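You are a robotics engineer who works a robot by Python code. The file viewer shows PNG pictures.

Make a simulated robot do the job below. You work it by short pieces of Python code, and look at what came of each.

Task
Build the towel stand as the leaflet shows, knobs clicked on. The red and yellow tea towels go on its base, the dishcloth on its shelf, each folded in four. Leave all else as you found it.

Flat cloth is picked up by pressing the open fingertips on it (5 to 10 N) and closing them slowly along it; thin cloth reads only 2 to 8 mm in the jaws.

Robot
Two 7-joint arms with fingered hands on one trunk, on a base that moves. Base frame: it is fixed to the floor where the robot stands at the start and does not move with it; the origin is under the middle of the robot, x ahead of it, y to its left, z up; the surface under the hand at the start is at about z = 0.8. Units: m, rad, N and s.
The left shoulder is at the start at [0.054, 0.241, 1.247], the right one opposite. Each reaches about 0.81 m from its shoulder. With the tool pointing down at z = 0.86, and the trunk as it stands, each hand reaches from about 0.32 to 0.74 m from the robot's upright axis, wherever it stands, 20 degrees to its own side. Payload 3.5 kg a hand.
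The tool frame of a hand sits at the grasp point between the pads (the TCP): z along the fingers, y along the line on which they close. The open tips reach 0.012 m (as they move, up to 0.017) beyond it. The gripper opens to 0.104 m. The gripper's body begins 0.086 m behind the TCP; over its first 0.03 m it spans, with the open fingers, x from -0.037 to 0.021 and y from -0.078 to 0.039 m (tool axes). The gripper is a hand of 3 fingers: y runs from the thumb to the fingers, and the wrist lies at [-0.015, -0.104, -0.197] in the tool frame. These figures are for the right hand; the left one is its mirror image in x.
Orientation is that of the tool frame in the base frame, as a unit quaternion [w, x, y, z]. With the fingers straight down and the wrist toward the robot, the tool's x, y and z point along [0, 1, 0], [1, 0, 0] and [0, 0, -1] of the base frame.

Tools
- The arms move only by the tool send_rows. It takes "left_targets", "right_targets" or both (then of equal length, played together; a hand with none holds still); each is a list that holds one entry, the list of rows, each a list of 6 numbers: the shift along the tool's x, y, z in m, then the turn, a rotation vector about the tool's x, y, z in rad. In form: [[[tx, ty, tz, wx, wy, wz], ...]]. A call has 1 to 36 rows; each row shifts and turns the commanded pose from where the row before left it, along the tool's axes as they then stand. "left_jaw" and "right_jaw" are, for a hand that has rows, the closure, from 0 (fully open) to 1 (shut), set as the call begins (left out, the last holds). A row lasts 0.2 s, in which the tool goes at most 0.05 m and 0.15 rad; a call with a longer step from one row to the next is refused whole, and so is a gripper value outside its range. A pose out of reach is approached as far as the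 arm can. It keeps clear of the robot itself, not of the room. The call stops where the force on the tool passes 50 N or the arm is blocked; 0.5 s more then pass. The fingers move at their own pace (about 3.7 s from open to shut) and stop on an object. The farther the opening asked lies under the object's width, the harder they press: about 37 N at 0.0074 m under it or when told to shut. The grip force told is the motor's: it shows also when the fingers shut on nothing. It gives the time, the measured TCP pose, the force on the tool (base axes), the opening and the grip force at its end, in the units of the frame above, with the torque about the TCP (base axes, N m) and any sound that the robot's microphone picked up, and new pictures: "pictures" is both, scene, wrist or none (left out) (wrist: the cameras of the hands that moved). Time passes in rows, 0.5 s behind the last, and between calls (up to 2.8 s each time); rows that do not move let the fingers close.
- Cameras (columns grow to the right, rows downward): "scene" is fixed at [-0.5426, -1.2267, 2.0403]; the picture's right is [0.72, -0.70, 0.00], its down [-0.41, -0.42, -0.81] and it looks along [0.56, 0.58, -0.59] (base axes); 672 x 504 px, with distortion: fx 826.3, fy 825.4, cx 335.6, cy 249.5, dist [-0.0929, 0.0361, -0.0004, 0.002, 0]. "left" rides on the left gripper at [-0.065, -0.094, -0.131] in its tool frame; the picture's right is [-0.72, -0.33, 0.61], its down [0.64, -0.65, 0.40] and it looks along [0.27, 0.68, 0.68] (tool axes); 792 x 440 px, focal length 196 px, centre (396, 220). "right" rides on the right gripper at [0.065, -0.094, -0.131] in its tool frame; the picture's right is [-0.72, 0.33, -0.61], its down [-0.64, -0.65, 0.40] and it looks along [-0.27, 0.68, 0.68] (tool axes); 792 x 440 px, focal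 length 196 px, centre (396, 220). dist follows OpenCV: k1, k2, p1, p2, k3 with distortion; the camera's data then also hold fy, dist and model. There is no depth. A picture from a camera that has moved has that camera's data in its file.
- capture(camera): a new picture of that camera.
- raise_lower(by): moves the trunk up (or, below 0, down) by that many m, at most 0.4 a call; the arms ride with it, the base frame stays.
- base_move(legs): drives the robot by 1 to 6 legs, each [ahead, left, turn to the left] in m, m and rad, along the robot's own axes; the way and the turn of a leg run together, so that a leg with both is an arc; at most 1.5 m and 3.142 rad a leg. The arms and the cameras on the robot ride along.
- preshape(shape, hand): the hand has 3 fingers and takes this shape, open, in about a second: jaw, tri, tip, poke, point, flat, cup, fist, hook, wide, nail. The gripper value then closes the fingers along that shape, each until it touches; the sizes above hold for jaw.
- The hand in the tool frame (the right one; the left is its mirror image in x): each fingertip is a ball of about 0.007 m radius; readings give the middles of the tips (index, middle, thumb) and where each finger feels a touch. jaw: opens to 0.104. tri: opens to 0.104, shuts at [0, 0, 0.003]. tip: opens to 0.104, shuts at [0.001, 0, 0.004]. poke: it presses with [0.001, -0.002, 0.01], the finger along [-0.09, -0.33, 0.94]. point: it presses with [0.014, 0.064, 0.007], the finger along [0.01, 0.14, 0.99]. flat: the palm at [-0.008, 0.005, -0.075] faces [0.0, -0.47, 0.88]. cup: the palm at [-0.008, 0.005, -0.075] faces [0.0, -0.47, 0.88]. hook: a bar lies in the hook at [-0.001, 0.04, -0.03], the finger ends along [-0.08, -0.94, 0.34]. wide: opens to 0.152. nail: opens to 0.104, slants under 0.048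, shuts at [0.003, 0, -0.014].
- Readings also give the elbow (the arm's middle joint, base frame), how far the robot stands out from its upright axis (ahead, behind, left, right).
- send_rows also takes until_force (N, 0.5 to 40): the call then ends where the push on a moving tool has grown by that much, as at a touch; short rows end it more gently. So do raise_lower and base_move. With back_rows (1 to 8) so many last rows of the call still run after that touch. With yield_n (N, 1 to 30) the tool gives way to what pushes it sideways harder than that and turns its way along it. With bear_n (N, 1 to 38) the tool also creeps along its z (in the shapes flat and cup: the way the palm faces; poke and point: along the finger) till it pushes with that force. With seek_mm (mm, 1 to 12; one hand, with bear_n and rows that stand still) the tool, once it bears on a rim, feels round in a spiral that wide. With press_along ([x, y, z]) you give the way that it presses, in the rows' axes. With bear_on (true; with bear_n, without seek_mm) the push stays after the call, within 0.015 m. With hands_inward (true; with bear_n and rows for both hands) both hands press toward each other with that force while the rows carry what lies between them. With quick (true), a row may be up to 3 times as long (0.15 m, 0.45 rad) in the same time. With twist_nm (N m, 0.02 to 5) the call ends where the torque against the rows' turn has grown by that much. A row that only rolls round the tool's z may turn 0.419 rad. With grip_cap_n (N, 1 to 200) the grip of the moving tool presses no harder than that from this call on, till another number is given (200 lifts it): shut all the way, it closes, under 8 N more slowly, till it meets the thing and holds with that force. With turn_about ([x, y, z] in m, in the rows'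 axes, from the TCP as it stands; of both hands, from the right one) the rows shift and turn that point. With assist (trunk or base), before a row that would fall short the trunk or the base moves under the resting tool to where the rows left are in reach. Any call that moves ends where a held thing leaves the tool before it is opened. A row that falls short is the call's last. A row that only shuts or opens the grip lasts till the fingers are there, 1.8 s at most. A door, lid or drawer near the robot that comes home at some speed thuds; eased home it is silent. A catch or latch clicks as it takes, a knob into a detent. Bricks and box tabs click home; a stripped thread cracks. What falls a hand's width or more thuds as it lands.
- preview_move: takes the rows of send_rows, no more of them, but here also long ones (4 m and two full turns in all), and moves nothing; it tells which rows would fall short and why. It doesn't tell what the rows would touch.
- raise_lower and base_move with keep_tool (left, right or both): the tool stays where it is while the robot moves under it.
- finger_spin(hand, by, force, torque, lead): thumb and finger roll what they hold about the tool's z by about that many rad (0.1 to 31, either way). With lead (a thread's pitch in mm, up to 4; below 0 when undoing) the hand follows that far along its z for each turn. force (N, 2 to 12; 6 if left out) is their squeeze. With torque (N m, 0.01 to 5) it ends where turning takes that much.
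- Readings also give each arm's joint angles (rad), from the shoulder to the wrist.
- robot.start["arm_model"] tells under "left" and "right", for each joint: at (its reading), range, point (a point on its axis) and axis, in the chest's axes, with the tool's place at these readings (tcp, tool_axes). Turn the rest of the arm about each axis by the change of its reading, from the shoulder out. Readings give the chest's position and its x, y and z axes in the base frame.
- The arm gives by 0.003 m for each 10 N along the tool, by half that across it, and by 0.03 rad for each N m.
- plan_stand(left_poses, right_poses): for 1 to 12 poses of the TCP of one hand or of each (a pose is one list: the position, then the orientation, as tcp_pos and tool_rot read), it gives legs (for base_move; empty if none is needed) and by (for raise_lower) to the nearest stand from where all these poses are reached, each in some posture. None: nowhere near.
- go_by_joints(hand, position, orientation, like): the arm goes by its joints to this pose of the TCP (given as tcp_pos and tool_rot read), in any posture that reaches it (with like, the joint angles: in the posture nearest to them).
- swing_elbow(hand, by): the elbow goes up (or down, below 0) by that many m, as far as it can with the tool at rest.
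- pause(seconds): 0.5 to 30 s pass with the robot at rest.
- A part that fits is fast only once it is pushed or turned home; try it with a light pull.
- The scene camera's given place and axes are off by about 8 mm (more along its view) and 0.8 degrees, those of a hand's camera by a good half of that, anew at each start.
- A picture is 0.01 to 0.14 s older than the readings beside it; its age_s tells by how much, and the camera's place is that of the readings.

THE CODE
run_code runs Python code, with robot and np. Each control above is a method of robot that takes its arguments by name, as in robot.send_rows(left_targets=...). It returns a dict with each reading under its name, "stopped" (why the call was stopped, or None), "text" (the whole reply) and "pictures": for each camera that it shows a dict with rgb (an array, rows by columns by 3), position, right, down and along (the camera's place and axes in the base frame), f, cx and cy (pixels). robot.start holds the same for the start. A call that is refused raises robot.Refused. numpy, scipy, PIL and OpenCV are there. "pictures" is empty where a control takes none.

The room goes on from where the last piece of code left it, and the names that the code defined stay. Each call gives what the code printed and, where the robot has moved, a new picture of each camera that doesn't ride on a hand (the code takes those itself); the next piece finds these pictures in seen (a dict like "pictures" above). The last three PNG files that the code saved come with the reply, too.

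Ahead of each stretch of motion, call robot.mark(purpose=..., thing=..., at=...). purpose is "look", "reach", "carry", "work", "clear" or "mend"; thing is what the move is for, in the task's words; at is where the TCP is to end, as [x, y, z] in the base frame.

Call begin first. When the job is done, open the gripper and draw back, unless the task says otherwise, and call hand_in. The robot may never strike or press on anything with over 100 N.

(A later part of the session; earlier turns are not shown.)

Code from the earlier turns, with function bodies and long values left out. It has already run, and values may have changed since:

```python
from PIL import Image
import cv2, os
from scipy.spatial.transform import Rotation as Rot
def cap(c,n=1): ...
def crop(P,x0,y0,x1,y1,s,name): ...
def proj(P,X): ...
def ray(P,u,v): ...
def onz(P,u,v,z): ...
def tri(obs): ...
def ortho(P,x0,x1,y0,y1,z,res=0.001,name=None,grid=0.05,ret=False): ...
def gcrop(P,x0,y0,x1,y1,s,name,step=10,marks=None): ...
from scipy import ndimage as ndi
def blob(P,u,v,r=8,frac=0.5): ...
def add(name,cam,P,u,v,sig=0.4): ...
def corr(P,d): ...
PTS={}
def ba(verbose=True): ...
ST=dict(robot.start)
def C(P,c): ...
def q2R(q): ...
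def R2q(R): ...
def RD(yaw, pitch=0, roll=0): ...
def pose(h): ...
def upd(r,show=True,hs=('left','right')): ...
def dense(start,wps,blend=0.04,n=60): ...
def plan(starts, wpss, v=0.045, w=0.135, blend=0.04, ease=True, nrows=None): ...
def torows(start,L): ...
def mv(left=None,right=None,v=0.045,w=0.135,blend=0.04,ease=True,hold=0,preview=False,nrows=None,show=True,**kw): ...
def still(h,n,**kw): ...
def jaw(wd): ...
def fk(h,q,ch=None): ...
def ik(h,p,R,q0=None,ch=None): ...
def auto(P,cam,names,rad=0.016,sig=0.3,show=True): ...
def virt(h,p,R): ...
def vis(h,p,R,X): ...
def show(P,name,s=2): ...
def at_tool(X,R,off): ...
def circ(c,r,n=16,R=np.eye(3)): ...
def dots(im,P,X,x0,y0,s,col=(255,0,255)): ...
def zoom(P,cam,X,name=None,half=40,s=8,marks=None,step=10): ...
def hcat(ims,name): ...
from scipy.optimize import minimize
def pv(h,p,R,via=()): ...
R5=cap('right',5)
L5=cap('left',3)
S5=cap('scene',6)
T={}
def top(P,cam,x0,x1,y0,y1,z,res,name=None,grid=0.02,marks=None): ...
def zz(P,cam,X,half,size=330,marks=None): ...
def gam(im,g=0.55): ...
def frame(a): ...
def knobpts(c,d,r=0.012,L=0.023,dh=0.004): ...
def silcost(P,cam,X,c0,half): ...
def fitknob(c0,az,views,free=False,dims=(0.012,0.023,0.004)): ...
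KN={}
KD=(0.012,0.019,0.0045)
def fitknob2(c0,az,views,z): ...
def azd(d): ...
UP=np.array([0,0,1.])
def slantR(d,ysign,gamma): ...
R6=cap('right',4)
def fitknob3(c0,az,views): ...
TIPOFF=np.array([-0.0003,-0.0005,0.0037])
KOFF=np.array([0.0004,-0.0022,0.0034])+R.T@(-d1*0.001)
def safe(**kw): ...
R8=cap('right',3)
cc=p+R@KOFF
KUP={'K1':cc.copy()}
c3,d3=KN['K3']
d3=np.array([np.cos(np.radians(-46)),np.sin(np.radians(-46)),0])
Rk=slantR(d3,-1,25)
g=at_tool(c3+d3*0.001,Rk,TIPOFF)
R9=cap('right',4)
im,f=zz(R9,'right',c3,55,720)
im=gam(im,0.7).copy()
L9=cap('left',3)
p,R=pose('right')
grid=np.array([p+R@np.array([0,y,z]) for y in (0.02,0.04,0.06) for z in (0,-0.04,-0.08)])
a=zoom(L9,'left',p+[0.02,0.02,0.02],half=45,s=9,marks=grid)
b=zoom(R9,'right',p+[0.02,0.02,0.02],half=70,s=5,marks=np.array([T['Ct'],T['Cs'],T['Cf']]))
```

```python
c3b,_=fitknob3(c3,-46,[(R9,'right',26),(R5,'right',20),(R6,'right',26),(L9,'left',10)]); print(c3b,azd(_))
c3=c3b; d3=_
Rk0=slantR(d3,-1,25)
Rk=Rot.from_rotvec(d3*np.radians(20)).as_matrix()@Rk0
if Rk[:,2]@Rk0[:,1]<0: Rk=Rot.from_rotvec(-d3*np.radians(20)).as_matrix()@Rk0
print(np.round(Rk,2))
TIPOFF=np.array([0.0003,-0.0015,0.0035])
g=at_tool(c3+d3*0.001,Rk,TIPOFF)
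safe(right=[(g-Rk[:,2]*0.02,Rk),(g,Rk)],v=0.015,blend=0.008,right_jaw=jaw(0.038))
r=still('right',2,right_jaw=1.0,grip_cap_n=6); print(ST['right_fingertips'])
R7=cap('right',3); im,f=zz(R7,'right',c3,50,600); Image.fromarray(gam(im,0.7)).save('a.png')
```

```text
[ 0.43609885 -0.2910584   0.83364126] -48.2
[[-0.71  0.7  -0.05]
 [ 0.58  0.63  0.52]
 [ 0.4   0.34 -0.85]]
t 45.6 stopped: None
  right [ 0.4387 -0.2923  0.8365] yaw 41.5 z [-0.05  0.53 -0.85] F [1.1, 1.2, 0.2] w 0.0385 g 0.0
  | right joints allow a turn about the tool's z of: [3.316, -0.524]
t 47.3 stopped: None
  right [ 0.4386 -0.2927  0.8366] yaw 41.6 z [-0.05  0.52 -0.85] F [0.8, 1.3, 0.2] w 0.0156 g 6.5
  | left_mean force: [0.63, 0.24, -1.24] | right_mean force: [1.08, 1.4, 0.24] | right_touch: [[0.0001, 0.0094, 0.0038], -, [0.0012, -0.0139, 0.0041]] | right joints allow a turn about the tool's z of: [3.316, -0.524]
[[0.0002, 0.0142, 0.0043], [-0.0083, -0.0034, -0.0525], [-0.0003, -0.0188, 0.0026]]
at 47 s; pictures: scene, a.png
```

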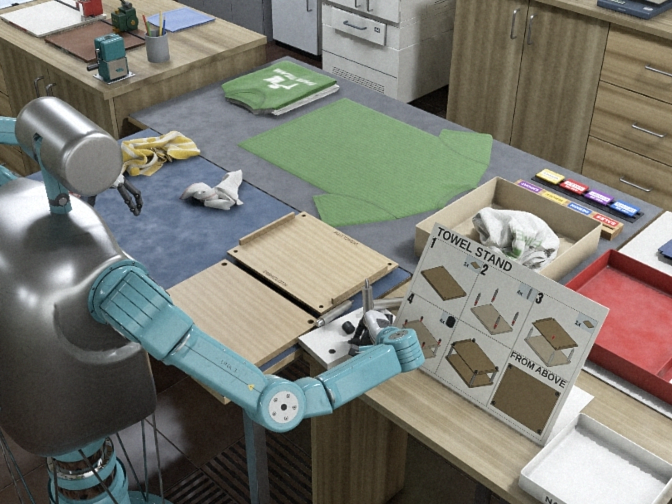

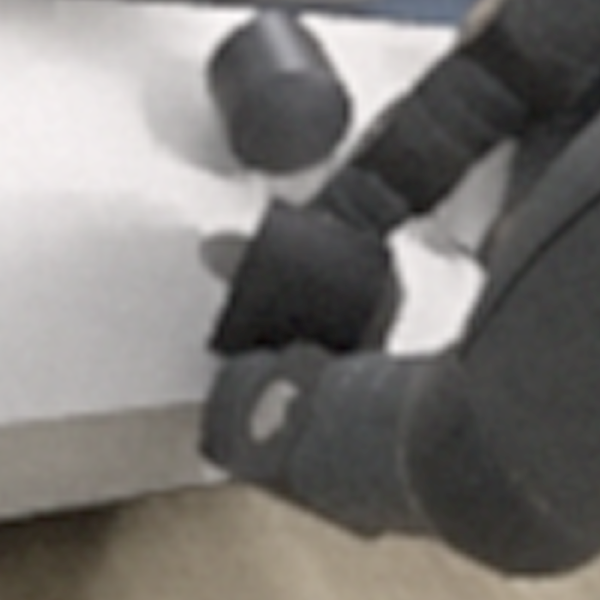

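```python
def setknob(d_world,tgt_xy,yaw,via,v=0.045):
    p,R=pose('right'); dt=R.T@d_world; dt[1]=0; dt/=np.linalg.norm(dt)
    ft=np.array(ST['right_fingertips']); off=(ft[0]+ft[2])/2-dt*0.001
    roll=np.degrees(np.arctan2(dt[0],-dt[2])); Rs=RD(yaw,0,roll)
    g=at_tool([tgt_xy[0],tgt_xy[1],0.8095],Rs,off); print('roll',roll)
    robot.mark(purpose="mend",thing="toppled knob, stood up on the desk",at=[float(x) for x in g])
    safe(right=via+[(g+[0,0,0.035],Rs),(g+[0,0,0.006],Rs)],blend=0.025,v=v)
    r=safe(right=[(g+[0,0,-0.004],Rs)],v=0.004,ease=False,until_force=3)
    p,R=pose('right'); cc=p+R@off; print('knob',cc,ST['right_joint angles'])
    P=cap('right',3); im,f=zz(P,'right',cc,50,500); im=gam(im,0.7).copy()
    for u,v_ in f(knobpts(cc,UP,*KD)): cv2.circle(im,(int(u),int(v_)),2,(255,0,255),-1)
    Image.fromarray(im).save('a.png'); return cc
p,R=pose('right')
KUP['K3']=setknob(d3,(0.41,-0.43),88,[(p+[-0.015,-0.025,0.035],R)])
```

```text
roll -64.94360969770229
t 50.9 stopped: None
  right [ 0.4068 -0.4268  0.8173] yaw 88.0 z [ 0.91 -0.03 -0.42] F [-1.1, -0.1, 1.8] w 0.0156 g 5.7
  | right_touch: [[-0.0003, 0.009, 0.0027], -, [0.0011, -0.013, 0.0033]] | right joints allow a turn about the tool's z of: [1.92, -4.014]
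t 52.2 stopped: stopped in row 3 (right hand): the force on the tool changed by as much as was asked; the commanded pose now lies on the row's line, as far along as the tool got
  right [ 0.4068 -0.4281  0.8122] yaw 88.0 z [ 0.91 -0.03 -0.42] F [-1.5, -0.2, 3.5] w 0.0156 g 5.7
  | right_touch: [[0.0007, 0.0091, 0.0026], -, [0.0004, -0.0137, 0.0022]] | right joints allow a turn about the tool's z of: [1.92, -4.014] | stopped in row 3 (right hand): the force on the tool changed by as much as was asked; the commanded pose now lies on the row's line, as far along as the tool got
knob [ 0.4098784  -0.4305114   0.80980517] [0.101, 0.543, 0.396, 1.463, 1.676, -1.107, -2.625]
at 52 s; pictures: scene, a.png
```

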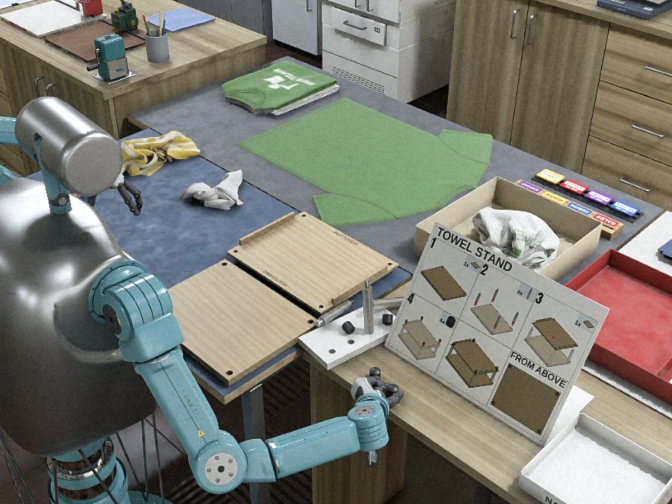

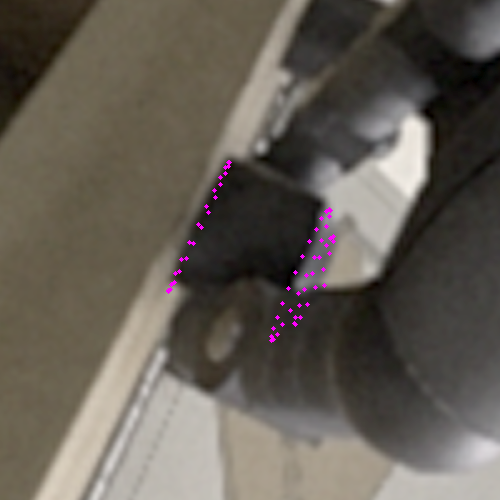

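```python
PR,PL=0.011,0.110
def postpts(f,u,pin=True):
    F=frame(u); u=F[:,2]; f=np.array(f)
    X=[circ(f,PR,20,F),circ(f+u*PL,PR,20,F)]
    if pin: X+=[circ(f+u*(PL+0.015),0.0045,8,F),[f+u*(PL+0.021)],circ(f-u*0.012,0.006,8,F),[f-u*0.016]]
    return np.vstack(X)
def grad(P,sig=0.7):
    k=('g',id(P),sig)
    if k not in silcost.c:
        g=np.log(P['rgb'].astype(np.float32)+25); g=cv2.GaussianBlur(g,(0,0),sig)
        silcost.c[k]=(cv2.Sobel(g,cv2.CV_32F,1,0,ksize=3)/8,cv2.Sobel(g,cv2.CV_32F,0,1,ksize=3)/8,P)
    return silcost.c[k][:2]
def samp(A,uv): return np.stack([ndi.map_coordinates(A[...,c],[uv[:,1],uv[:,0]],order=1,mode='nearest') for c in range(3)],1)
def edgescore(P,Q,X,sig=0.7):
    uv=proj(Q,X)[0]; t=np.gradient(uv,axis=0); t/=np.linalg.norm(t,axis=1,keepdims=True)+1e-9
    gx,gy=grad(P,sig); g=np.linalg.norm(samp(gx,uv)*t[:,1:2]-samp(gy,uv)*t[:,0:1],axis=1)
    return np.mean(np.minimum(g,0.25)**0.7)
def postsil(Q,f,u,s0=0.05,s1=0.95):
    ax=f+np.outer(np.linspace(s0,s1,30)*PL,u); v=ax-Q['position']; v=v-np.outer(v@u,u); dist=np.linalg.norm(v,axis=1,keepdims=True); v/=dist
    n=np.cross(u,v); k=PR/dist; return [ax+PR*(sg*n*np.sqrt(1-k*k)-v*k) for sg in (1,-1)]
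def fitpost(f0,u0,views,clicks=()):
    f0=np.array(f0,float); F=frame(u0); Qs=[C(v[0],v[1]) for v in views]
    def mk(x):
        a=f0+F@np.array([x[0],x[1],x[4]])*.001; b=f0+F[:,2]*PL+F@np.array([x[2],x[3],x[4]])*.001; u=(b-a)/np.linalg.norm(b-a); return a,u
    def c(x,sig):
        a,u=mk(x); s=0
        for v,Q in zip(views,Qs):
            for X in postsil(Q,a,u,*v[2:]): s-=edgescore(v[0],Q,X,sig)
        for P,cam,t,uu,vv in clicks: s+=0.01*np.sqrt(1+np.sum((proj(C(P,cam),a+u*t)[0][0]-[uu,vv])**2))
        return s+1e-4*x[4]**2
    x=np.zeros(5)
    for sig in (1.6,0.7): x=minimize(c,x,args=(sig,),method='Nelder-Mead',options=dict(initial_simplex=x+np.vstack([np.zeros(5),np.eye(5)*sig]),xatol=.03,fatol=1e-5,maxfev=700)).x
    return mk(x)
def showpost(f,u,views,name,size=480,half=None):
    ims=[]
    for v in views:
        Q=C(v[0],v[1]); uv=proj(Q,postpts(f,u))[0]; hf=half or max(np.ptp(uv,axis=0).max()*0.62,20)
        im,fn=zz(v[0],v[1],f+u*PL/2,hf,size); im=gam(im,0.8).copy()
        for a,b in fn(np.vstack([postpts(f,u)]+[X[::3] for X in postsil(Q,f,u)])): cv2.circle(im,(int(a),int(b)),1,(255,0,255),-1)
        ims.append(im)
    hcat(ims,name)
u0=T['Ct']-T['Cf']; u0/=np.linalg.norm(u0)
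vs=[(R6,'right'),(R5,'right'),(L9,'left'),(S5,'scene')]
fC,uC=fitpost(T['Cf']-[0,0,0.003],u0,vs,[(R6,'right',PL,450.5,388),(R6,'right',PL+.021,473,392.3),(L9,'left',PL,397.4,28.7),(R9,'right',0,405.3,249.3)])
print(fC,uC); showpost(fC,uC,vs,'a.png',400)
vsA=[(R5,'right'),(R9,'right'),(L9,'left',0.05,0.5),(S5,'scene')]
u0=T['Afar']-T['Ash']; u0/=np.linalg.norm(u0)
fA,uA=fitpost(T['Ash']-[0,0,0.003],u0,vsA,[(R5,'right',0,271,243),(L9,'left',0,431.5,67.5),(R9,'right',PL+.021,406,191)]); print(fA,uA); showpost(fA,uA,vsA,'b.png',400)
```

```text
[ 0.49450923 -0.27651004  0.82528418] [0.10905882 0.19284524 0.97514967]
[ 0.44083401 -0.17612298  0.82144653] [ 0.96918796  0.12546422 -0.21197505]
at 52 s; pictures: a.png, b.png
```

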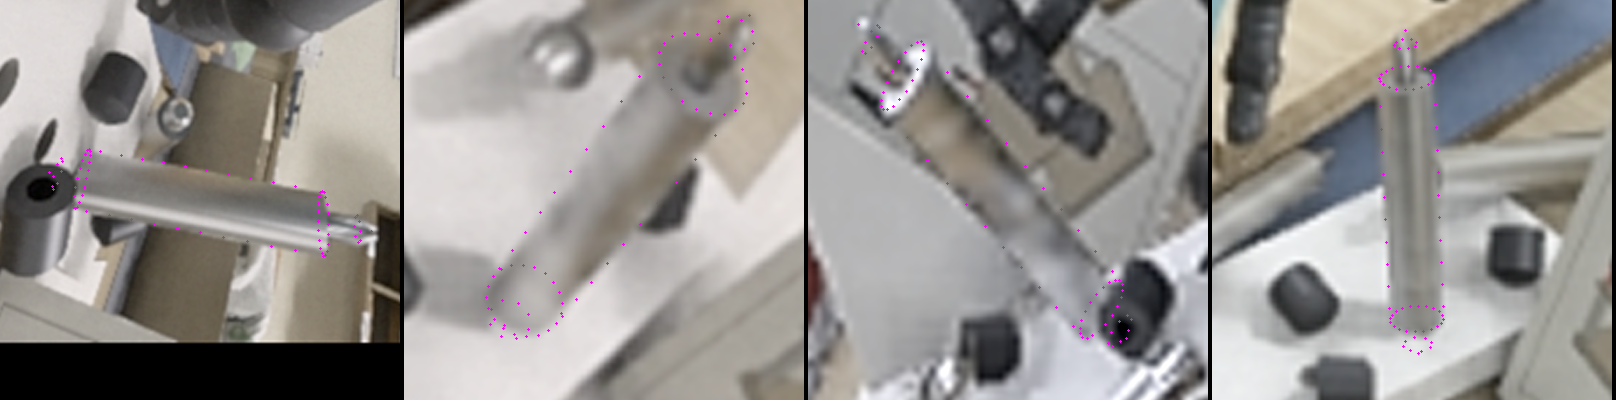

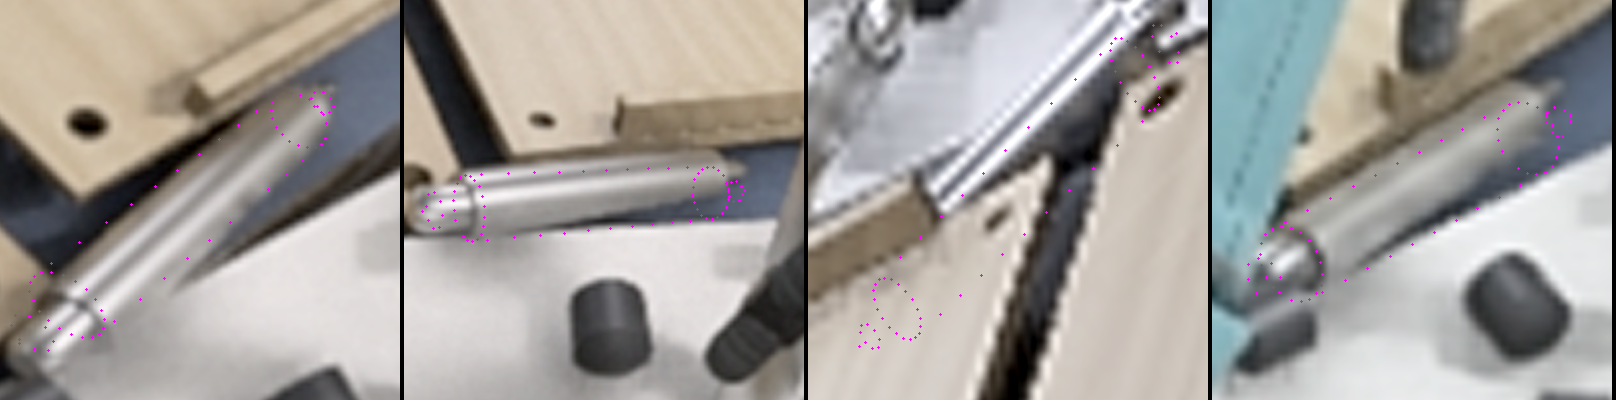

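```python
PR=0.010
fC,uC=fitpost(fC,uC,vs,[(R6,'right',PL,450.5,388),(R6,'right',PL+.021,473,392.3),(L9,'left',PL,397.4,28.7),(R9,'right',0,405.3,249.3)]); print(fC,uC)
def sideR(u,phi,beta,sx=1):
    # tool z heads toward phi, slanted beta toward the peg; sx=+1: tool x toward the pin
    u=np.array(u,float); u/=np.linalg.norm(u); hdir=np.array([np.cos(np.radians(phi)),np.sin(np.radians(phi)),0]); hdir-=u*(hdir@u); hdir/=np.linalg.norm(hdir)
    b=np.radians(beta); z=np.cos(b)*hdir-np.sin(b)*u; x=sx*(np.cos(b)*u+np.sin(b)*hdir); return np.stack([x,np.cross(z,x),z],1)
JOFF={'right':np.array([-0.0015,-0.0008,0.0033]),'left':np.array([0.0015,-0.0008,0.0033])}
Rg=sideR(uC,10,25); gC=at_tool(fC+uC*0.058,Rg,JOFF['right'])
robot.mark(purpose="reach",thing="post standing in the holder",at=[float(x) for x in gC])
still('right',1,right_jaw=jaw(0.044))
p,R=pose('right')
safe(right=[(p-R[:,2]*0.03+[0,0,0.012],R),((0.37,-0.38,0.90),RD(30,0,-10)),((0.39,-0.30,0.925),RD(-55,0,45))],blend=0.02,right_jaw=0)
r=upd(robot.preshape(shape='jaw',hand='right'),hs=('right',))
safe(right=[(gC-Rg[:,2]*0.05,Rg)],right_jaw=jaw(0.044),nrows=9)
print(ST['right_joint angles'],ST['right_elbow'],ST['right_fingertips'])
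R10=cap('right',3); L10=cap('left',3); showpost(fC,uC,[(R10,'right'),(L10,'left')],'a.png',600)
```

```text
[ 0.49490037 -0.27563403  0.82539069] [0.09673118 0.19233971 0.97654929]
t 53.7 stopped: None
  right [ 0.4068 -0.4281  0.8122] yaw 88.0 z [ 0.91 -0.03 -0.42] F [-1.1, 0.3, 1.8] w 0.0422 g 0.0
  | left_mean force: [-0.18, -0.37, -0.86] | right_mean force: [-1.2, 0.11, 2.48] | right joints allow a turn about the tool's z of: [1.92, -4.014]
t 59.4 stopped: None
  right [ 0.3906 -0.2998  0.9244] yaw -54.9 z [ 0.58  0.4  -0.71] F [-0.3, 0.7, 1.8] w 0.0979 g 0.0
  | right joints allow a turn about the tool's z of: [0.873, -6.109]
t 60.5 stopped: None
  right [ 0.3904 -0.3     0.9242] yaw -54.7 z [ 0.58  0.41 -0.71] F [-0.4, 0.7, 1.8] w 0.0942 g 0.1
t 63.2 stopped: None
  right [ 0.4559 -0.268   0.9121] yaw -80.3 z [ 0.85  0.05 -0.53] F [-1.9, -0.3, 1.2] w 0.0442 g 0.2
  | right joints allow a turn about the tool's z of: [0.349, -6.283]
[0.236, 0.059, -0.251, 2.021, -0.829, -1.204, 1.892] [0.017, -0.251, 0.874] [[0.006, 0.0293, 0.0037], [-0.0113, 0.0292, 0.0049], [0.0004, -0.0292, 0.0028]]
at 63 s; pictures: scene, a.png
```

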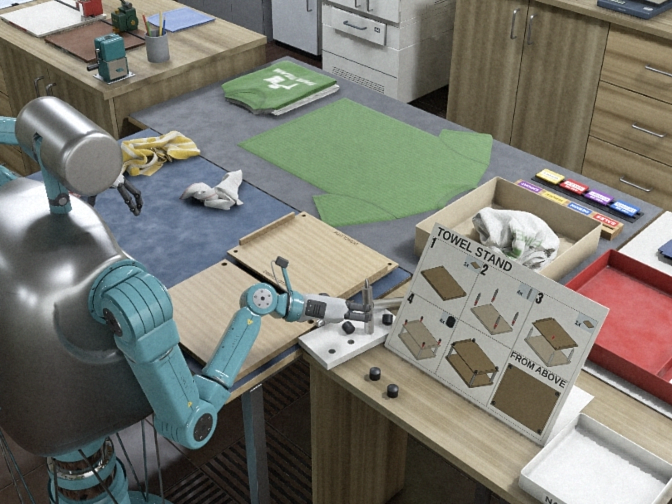

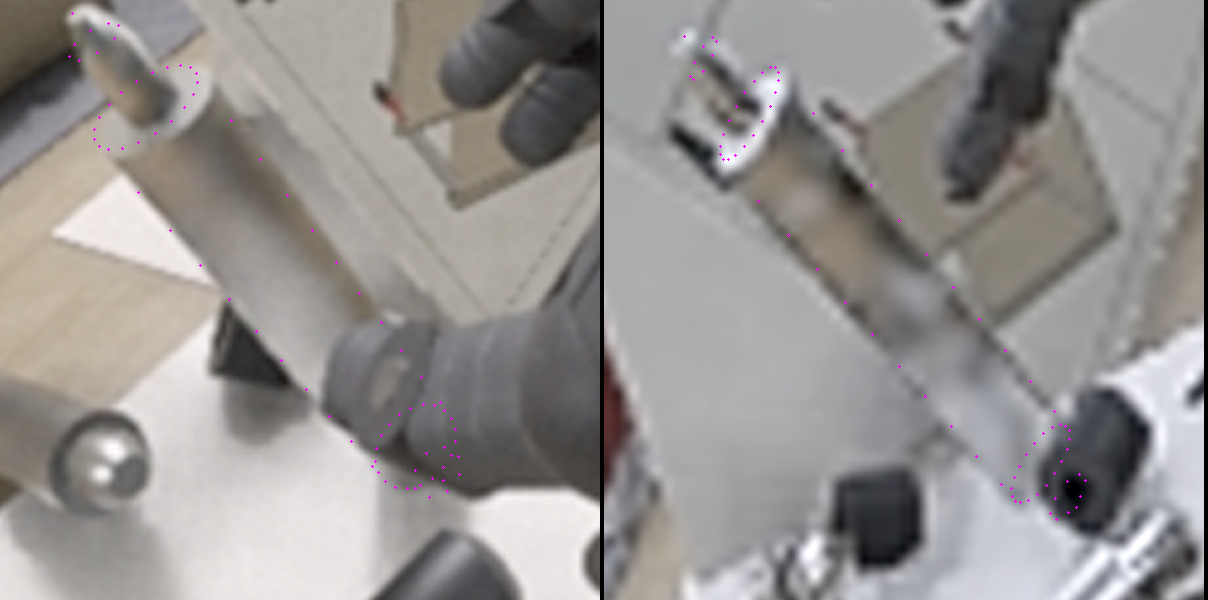

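```python
fC,uC=fitpost(fC,uC,vs+[(R10,'right',0.45,0.95),(L10,'left')],[(R6,'right',PL,450.5,388),(R6,'right',PL+.021,473,392.3),(L9,'left',PL,397.4,28.7),(R9,'right',0,405.3,249.3)]); print(fC,uC)
Rg=sideR(uC,10,25); gC=at_tool(fC+uC*0.058,Rg,JOFF['right']+[0,0.0006,0])
safe(right=[(gC,Rg)],v=0.018,right_jaw=jaw(0.036))
print(ST['right_fingertips'])
r=still('right',2,right_jaw=1.0,grip_cap_n=8); print(ST['right_fingertips'],ST['right_elbow'])
R11=cap('right',3); L11=cap('left',3); showpost(fC,uC,[(R11,'right'),(L11,'left')],'a.png',600)
```

```text
[ 0.49443896 -0.2759033   0.82518176] [0.10365312 0.19392068 0.97552591]
t 64.5 stopped: None
  right [ 0.499  -0.2646  0.8848] yaw -80.2 z [ 0.85  0.05 -0.53] F [-0.7, 0.6, 2.3] w 0.0367 g 0.1
  | right joints allow a turn about the tool's z of: [2.618, -3.316]
[[0.0057, 0.0242, 0.0039], [-0.0106, 0.0244, 0.0039], [-0.0005, -0.0248, 0.003]]
t 66.1 stopped: None
  right [ 0.4985 -0.2645  0.8847] yaw -80.2 z [ 0.85  0.05 -0.53] F [-1.2, 0.2, 2.4] w 0.0189 g 7.8
  | left_mean force: [0.31, -0.22, -0.28] | right_mean force: [-1.19, 0.51, 2.24] | right_touch: [[0.0064, 0.011, 0.003], [-0.0114, 0.0113, 0.005], [0.0008, -0.0109, 0.0031]] | right joints allow a turn about the tool's z of: [2.618, -3.316]
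[[0.0057, 0.0165, 0.0039], [-0.011, 0.0161, 0.0039], [0.0006, -0.0157, 0.0034]] [0.059, -0.288, 0.888]
at 66 s; pictures: scene, a.png
```

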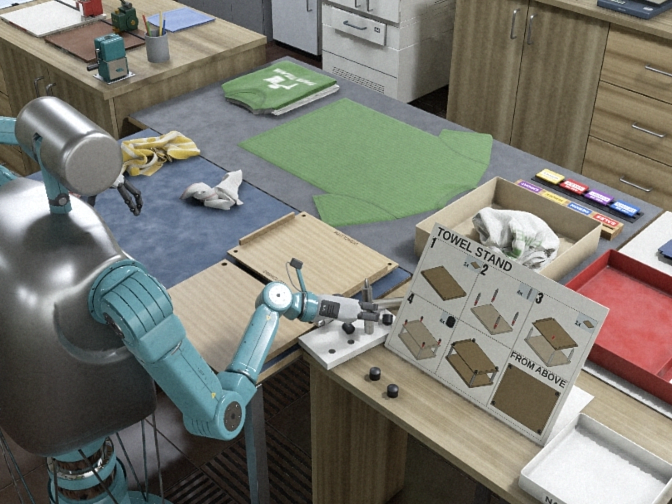

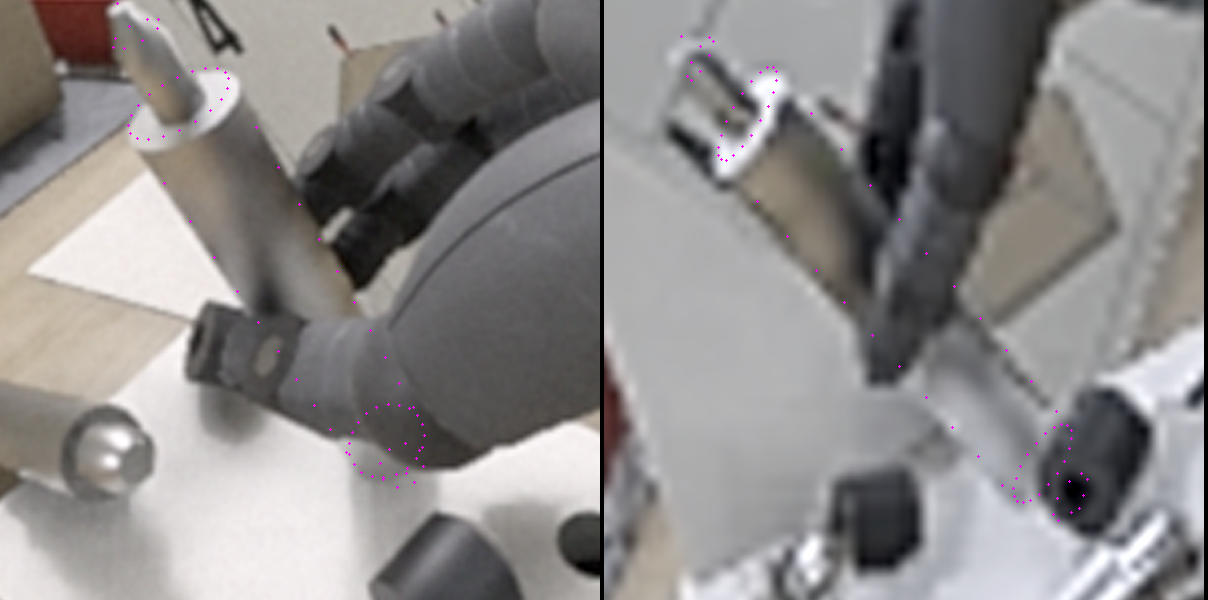

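```python
PR=0.0108; PL=0.108
p,R=pose('right'); HELD={'right':(R.T@(fC-p),R.T@uC)}
robot.mark(purpose="carry",thing="post to the far right hole of the base",at=[0.4266,-0.158,0.88])
r=safe(right=[(p+uC*0.035,R)],v=0.008,ease=False,grip_cap_n=12,until_force=6,hold=2); print(ST['right_fingertips'])
R12=cap('right',3); L12=cap('left',3); S12=cap('scene',4)
p,R=pose('right'); f_,u_=p+R@HELD['right'][0],R@HELD['right'][1]
showpost(f_,u_,[(R12,'right'),(L12,'left'),(S12,'scene')],'a.png',520)
```

```text
t 68.1 stopped: None
  right [ 0.5017 -0.2576  0.9181] yaw -80.2 z [ 0.85  0.05 -0.53] F [-0.8, -0.2, 0.5] w 0.0167 g 11.8
  | left_mean force: [0.83, 0.12, 0.03] | right_mean force: [-0.93, 0.13, 0.53] | right_touch: [[0.0059, 0.0102, 0.0025], [-0.0115, 0.0108, 0.0047], [0.001, -0.0111, 0.0027]] | right joints allow a turn about the tool's z of: [2.443, -6.283]
[[0.0068, 0.0154, 0.0041], [-0.0107, 0.015, 0.0043], [0.0006, -0.0157, 0.0034]]
at 68 s; pictures: scene, a.png
```

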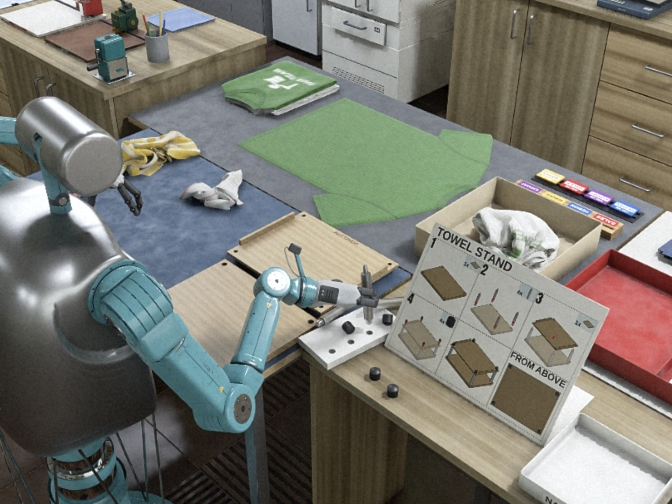

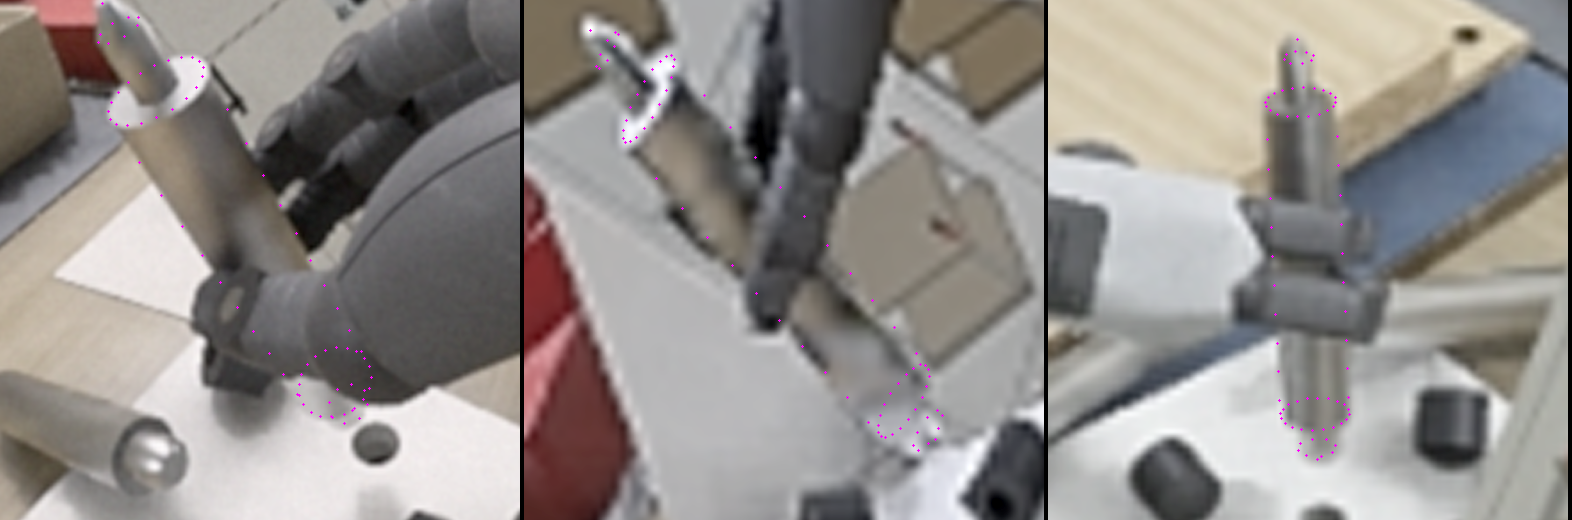

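```python
def upright(h,phi):
    # tool orientation that makes the held post vertical, with tool z heading phi
    ut=HELD[h][1]/np.linalg.norm(HELD[h][1]); hz=np.array([0,0,1.])-ut*ut[2]; hz/=np.linalg.norm(hz)
    A=np.stack([hz,np.cross(ut,hz),ut],1); hd=np.array([np.cos(np.radians(phi)),np.sin(np.radians(phi)),0]); B=np.stack([hd,np.cross(UP,hd),UP],1)
    return B@A.T
hole=PTS['bNR'].copy(); Ri=upright('right',100); gi=at_tool(hole+[0,0,0.024],Ri,HELD['right'][0])
robot.mark(purpose="carry",thing="post to the near right hole of the base",at=[float(x) for x in gi-[0,0,0.024]])
p,R=pose('right')
safe(right=[(p+[-0.03,0,0.035],upright('right',15)),((0.30,-0.22,0.945),upright('right',65)),(gi+[0,0,0.015],Ri),(gi,Ri)],blend=0.03,grip_cap_n=18)
print(ST['right_joint angles'],ST['right_elbow'],ST['right_fingertips'])
R13=cap('right',4); L13=cap('left',4); S13=cap('scene',6)
p,R=pose('right'); f_,u_=p+R@HELD['right'][0],R@HELD['right'][1]; print(f_,u_)
showpost(f_,u_,[(R13,'right'),(L13,'left'),(S13,'scene')],'a.png',520)
```

```text
t 71.6 stopped: None
  right [ 0.1897 -0.1675  0.9066] yaw 10.3 z [-0.16  0.89 -0.43] F [2.8, 2.7, -0.1] w 0.0158 g 18.3
  | right_touch: [[0.0053, 0.01, 0.0033], [-0.01, 0.011, 0.0052], [0.0008, -0.0114, 0.0031]] | right joints allow a turn about the tool's z of: [0.0, -5.061]
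[-0.689, 1.473, -0.003, 2.342, 0.195, 0.206, 1.902] [-0.038, -0.541, 1.131] [[0.0068, 0.0154, 0.0041], [-0.0107, 0.015, 0.0043], [0.0006, -0.0157, 0.0034]]
[ 0.1891955  -0.16549876  0.84589836] [0.00101534 0.00389587 0.9999919 ]
at 72 s; pictures: scene, a.png
```

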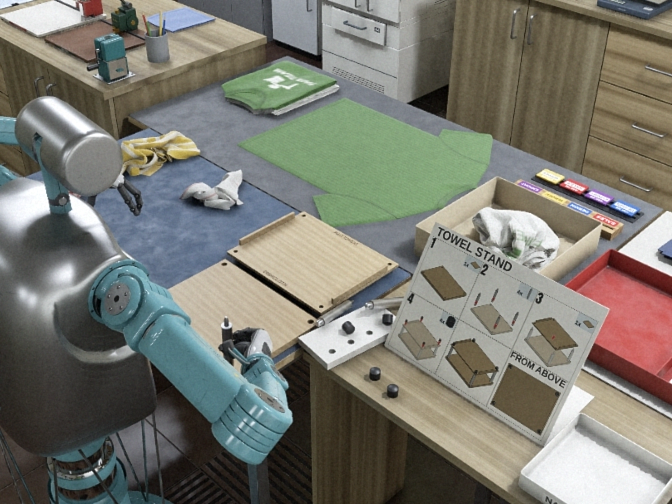

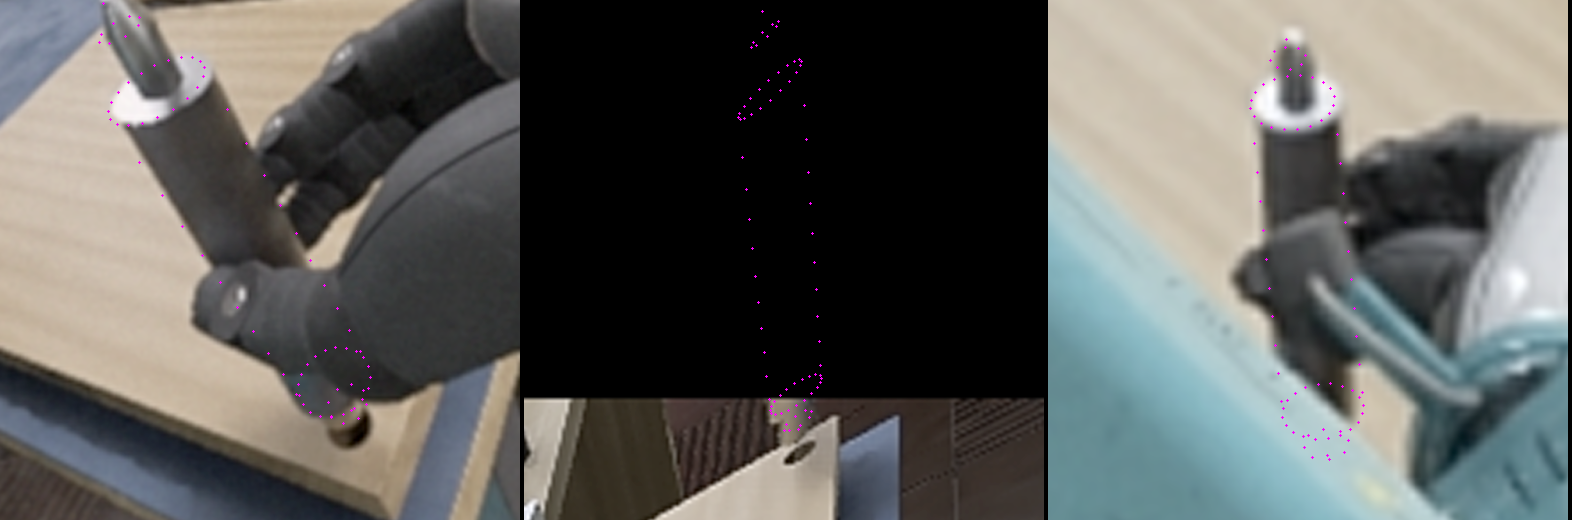

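```python
def pegview(h,hole,views,name,half=(22,14),size=600):
    p,R=pose(h); f,u=p+R@HELD[h][0],R@HELD[h][1]; F=frame(u); ims=[]
    for (P,cam),hf in zip(views,half):
        im,fn=zz(P,cam,(hole+f)/2,hf,size); im=gam(im,0.7).copy()
        for a,b in fn(np.vstack([circ(f,PR,20,F),circ(f-u*0.012,0.007,12,F),circ(f-u*0.017,0.0045,10,F)])): cv2.circle(im,(int(a),int(b)),2,(255,0,255),-1)
        for a,b in fn(circ(hole,0.007,14)): cv2.circle(im,(int(a),int(b)),2,(0,255,0),-1)
        ims.append(im)
    hcat(ims,name)
pegview('right',hole,[(R13,'right'),(L13,'left')],'a.png',half=(24,22),size=700)
im,_=zz(R12,'right',T['Bpeg'],25,600); Image.fromarray(im).save('b.png')
```

```text
at 72 s; pictures: a.png, b.png
```

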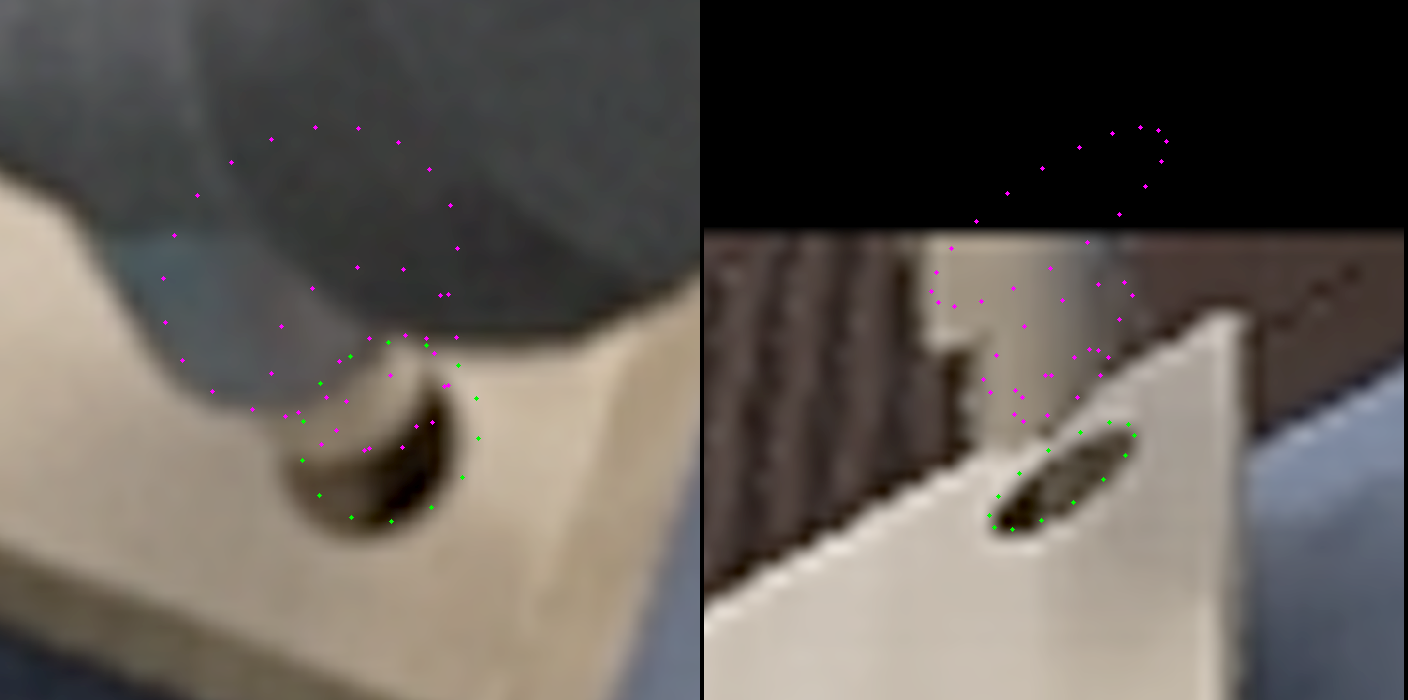

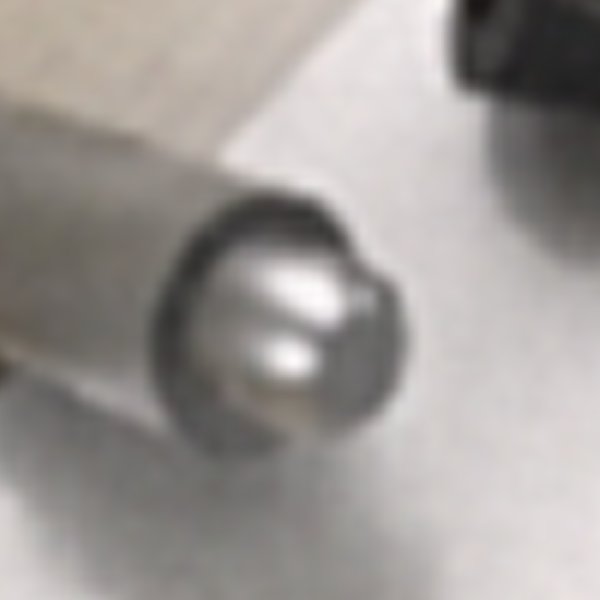

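```python
def unz(P,cam,X,half,size,a,b):
    u,v=proj(C(P,cam),X)[0][0]; s=size/(2*half); return u+(a-size/2)/s, v+(b-size/2)/s
p,R=pose('right'); f_,u_=p+R@HELD['right'][0],R@HELD['right'][1]; Xc=(hole+f_)/2
hr=unz(R13,'right',Xc,24,700,369,453); hl=unz(L13,'left',Xc,22,700,1063-704,482)
print('hole R',onz(C(R13,'right'),*hr,hole[2]),'hole L',onz(C(L13,'left'),*hl,hole[2]),hole)
pr=unz(R13,'right',Xc,24,700,347,402); pl=unz(L13,'left',Xc,22,700,1037-704,420)
print('peg tip',tri([(C(R13,'right'),*pr),(C(L13,'left'),*pl)]), f_-u_*0.017)
fr=unz(R13,'right',Xc,24,700,296,275); fl=unz(L13,'left',Xc,22,700,1025-704,265)
print('foot',tri([(C(R13,'right'),*fr),(C(L13,'left'),*fl)]), f_)
PL=0.110; PR=0.011
ff,uu=fitpost(f_-u_*0.002,u_,[(R13,'right',0.55,0.97),(S13,'scene',0.7,0.97)],[(R13,'right',0,*fr),(L13,'left',0,*fl),(R13,'right',-0.016,*pr),(L13,'left',-0.016,*pl)]); print(ff,uu)
```

```text
hole R [ 0.18749285 -0.16210838  0.82113063] hole L [ 0.1893731  -0.16148438  0.82113063] [ 0.18963661 -0.16288897  0.82113063]
peg tip (array([ 0.18975973, -0.16231273,  0.8278539 ]), [array([ 0.5, -1.6]), array([ 1.1, -0.2])]) [ 0.18917824 -0.16556499  0.8288985 ]
foot (array([ 0.1903692 , -0.16334768,  0.84329081]), [array([ 0.3, -0.9]), array([ 0.6, -0.1])]) [ 0.1891955  -0.16549876  0.84589836]
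[ 0.18977028 -0.16275275  0.84282191] [-0.01204649 -0.0448416   0.99892147]
at 72 s; pictures: none, as the robot has not moved
```

```python
Q=C(R13,'right'); Q['position']=Q['position']+(hole-onz(Q,*hr,hole[2])); Ql=C(L13,'left'); Ql['position']=Ql['position']+(hole-onz(Ql,*hl,hole[2]))
pt,res=tri([(Q,*pr),(Ql,*pl)]); print(pt,res,tri([(Q,*fr),(Ql,*fl)]))
dxy=hole-pt; dxy[2]=0; dxy=np.clip(dxy,-0.003,0.003); print(dxy)
HELD['right']=(HELD['right'][0]-HELD['right'][1]*0.002,HELD['right'][1])
robot.mark(purpose="work",thing="press post into the near right hole",at=[float(x) for x in gi-[0,0,0.024]])
r=safe(right=[(p+dxy+[0,0,-0.004],R),(p+dxy+[0,0,-0.026],R)],v=0.004,blend=0.002,ease=False,until_force=6,grip_cap_n=25)
p,R=pose('right'); print('foot',p+R@HELD['right'][0],ST['right_fingertips'])
R14=cap('right',3); L14=cap('left',3); pegview('right',hole,[(R14,'right'),(L14,'left')],'a.png',half=(24,22),size=500)
```

```text
[ 0.19080749 -0.16344049  0.82829784] [array([ 0.3, -0.8]), array([ 0.5, -0.1])] (array([ 0.19140003, -0.16451349,  0.84373012]), [array([ 0. , -0.1]), array([ 0.1, -0. ])])
[-0.00117089  0.00055152  0.        ]
t 73.1 stopped: stopped in row 5 (right hand): the force on the tool changed by as much as was asked; the commanded pose now lies on the row's line, as far along as the tool got
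  right [ 0.1887 -0.1663  0.8963] yaw 10.3 z [-0.16  0.89 -0.43] F [2.7, 2.4, 0.2] w 0.0147 g 25.0
  | right_touch: [[0.0051, 0.0104, 0.0029], [-0.01, 0.0105, 0.0048], [0.0003, -0.0113, 0.002]] | right joints allow a turn about the tool's z of: [0.175, -5.061] | stopped in row 5 (right hand): the force on the tool changed by as much as was asked; the commanded pose now lies on the row's line, as far along as the tool got
foot [ 0.18816606 -0.16450677  0.83359256] [[0.0051, 0.015, 0.0037], [-0.0107, 0.015, 0.0043], [-0.0002, -0.0148, 0.0028]]
at 73 s; pictures: scene, a.png
```

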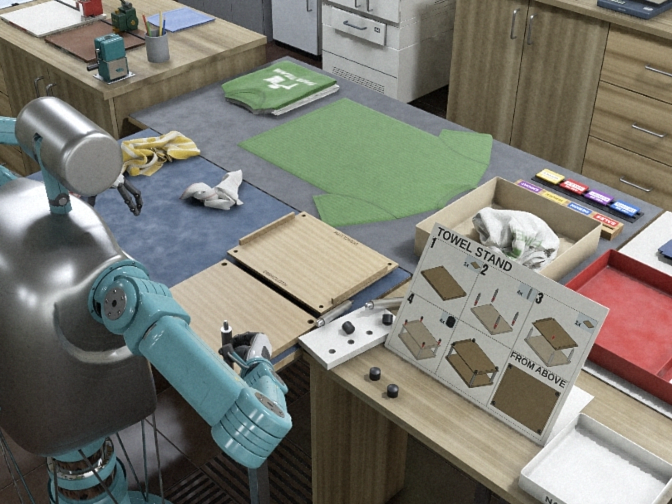

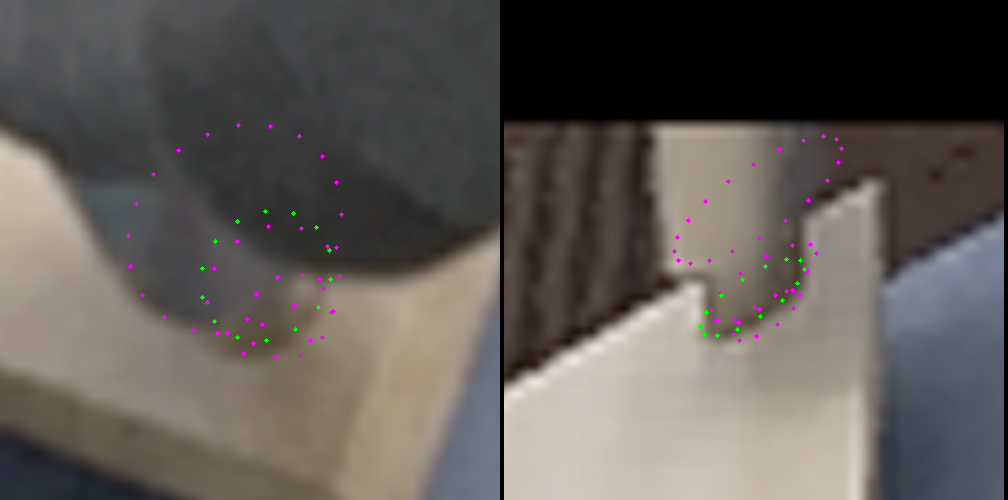

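```python
def press(h,n,rows=6,dirw=(0,0,-1),**kw):
    p,R=pose(h); a=R.T@np.array(dirw,float)
    return upd(robot.send_rows(**{h+'_targets':[[[0.]*6]*rows]},bear_n=n,press_along=[float(x) for x in a],**kw),True,(h,))
r=press('right',20,6)
p,R=pose('right'); print('foot',p+R@HELD['right'][0],ST['right_fingertips'],ST['right_ft_torque'])
R14=cap('right',3); L14=cap('left',3); pegview('right',hole,[(R14,'right'),(L14,'left')],'a.png',half=(24,22),size=500)
showpost(p+R@HELD['right'][0],R@HELD['right'][1],[(R14,'right'),(cap('scene',4),'scene')],'b.png',450)
```

```text
t 74.7 stopped: None
  right [ 0.1892 -0.1647  0.8817] yaw 10.5 z [-0.16  0.89 -0.42] F [1.0, 1.7, 15.9] w 0.015 g 25.5
  | left_mean force: [0.67, -0.19, -0.29] | right_mean force: [2.38, 2.28, 5.17] | right_touch: [[0.0052, 0.0103, 0.003], [-0.0108, 0.0099, 0.0041], [0.0024, -0.0109, 0.0029]] | right joints allow a turn about the tool's z of: [0.175, -6.109]
foot [ 0.18904982 -0.1621077   0.81901841] [[0.0051, 0.015, 0.0037], [-0.0099, 0.0138, 0.0032], [0.0021, -0.016, 0.0032]] [-0.15, 0.01, 0.12]
at 75 s; pictures: scene, a.png, b.png
```

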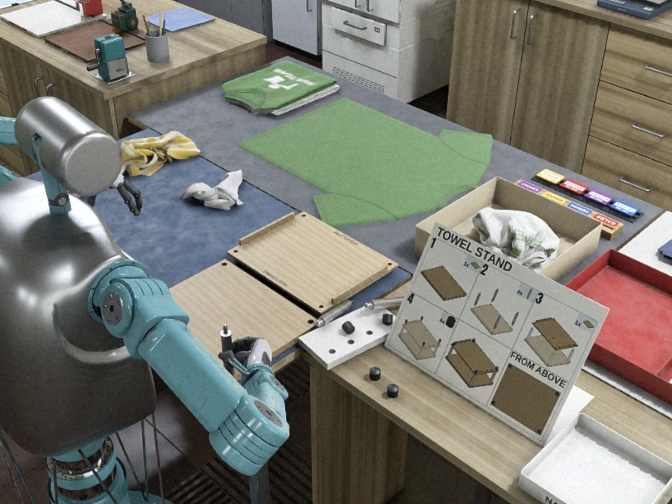

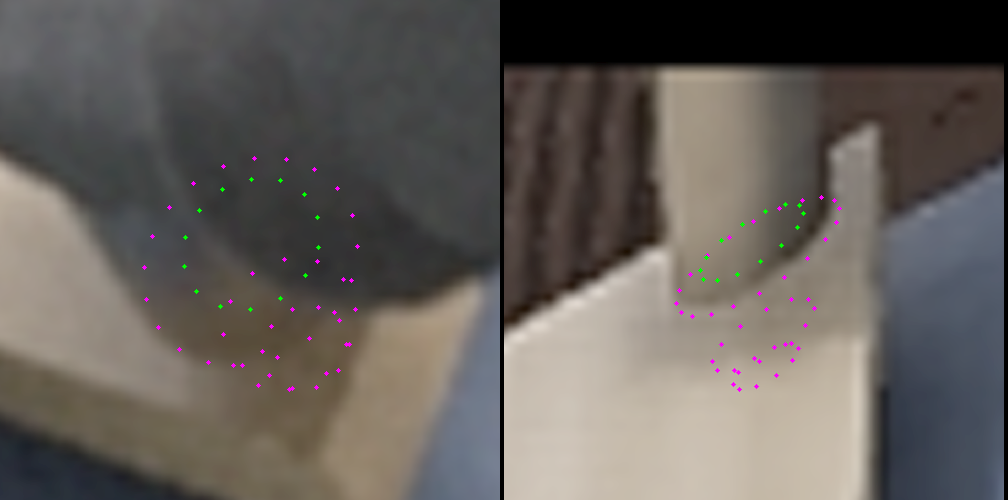

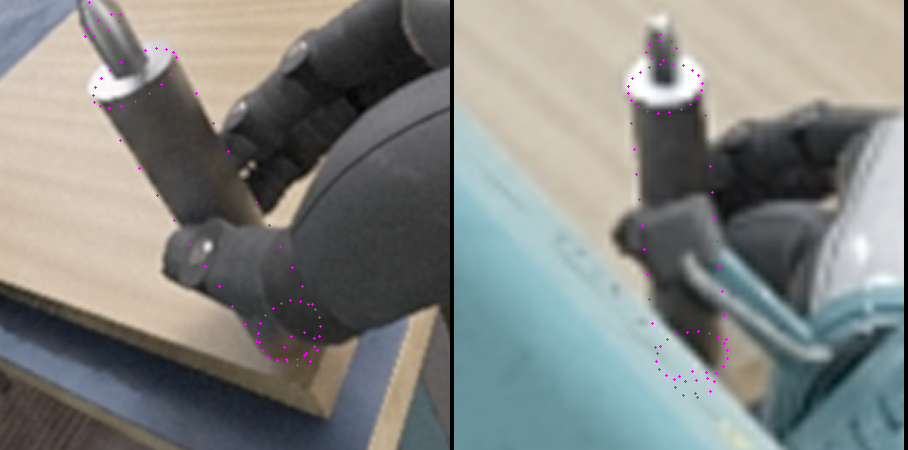

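```python
r=press('right',28,5,grip_cap_n=30)
p,R=pose('right'); print('foot',p+R@HELD['right'][0],ST['right_fingertips'],ST['right_ft_torque'])
L14=cap('left',3); a=zz(L14,'left',hole,16,450)[0]
r=press('right',3,6,dirw=(0,0,1))
p,R=pose('right'); print('foot',p+R@HELD['right'][0],ST['right_fingertips'],ST['right_ft_torque'])
L15=cap('left',3); b=zz(L15,'left',hole,16,450)[0]; hcat([a,b],'a.png')
```

```text
t 75.9 stopped: None
  right [ 0.1894 -0.1643  0.8785] yaw 10.7 z [-0.16  0.9  -0.41] F [3.3, -0.4, 24.9] w 0.0156 g 30.4
  | left_mean force: [0.69, -0.18, -0.32] | right_mean force: [1.98, 0.96, 21.99] | right_touch: [[0.0019, 0.0107, 0.0032], [-0.0098, 0.0096, 0.0039], [0.0049, -0.0117, 0.0023]] | right joints allow a turn about the tool's z of: [0.175, -5.934]
foot [ 0.18956973 -0.1610846   0.81584734] [[0.0021, 0.0144, 0.0033], [-0.0113, 0.0137, 0.0033], [0.0045, -0.0152, 0.0028]] [-0.11, -0.12, 0.38]
t 77.2 stopped: None
  right [ 0.1898 -0.1657  0.8893] yaw 10.2 z [-0.16  0.89 -0.42] F [3.0, 1.6, -1.2] w 0.0152 g 29.7
  | left_mean force: [0.68, 0.22, -0.36] | right_mean force: [3.36, 1.98, 4.64] | right_touch: [[0.0006, 0.0108, 0.0028], [-0.0095, 0.0108, 0.0042], [0.0027, -0.01, 0.0026]] | right joints allow a turn about the tool's z of: [2.618, -6.283]
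foot [ 0.18912101 -0.16364638  0.82660195] [[0.0016, 0.0148, 0.0028], [-0.0113, 0.0137, 0.0033], [0.0029, -0.0145, 0.0022]] [-0.07, 0.07, 0.29]
at 77 s; pictures: scene, a.png
```

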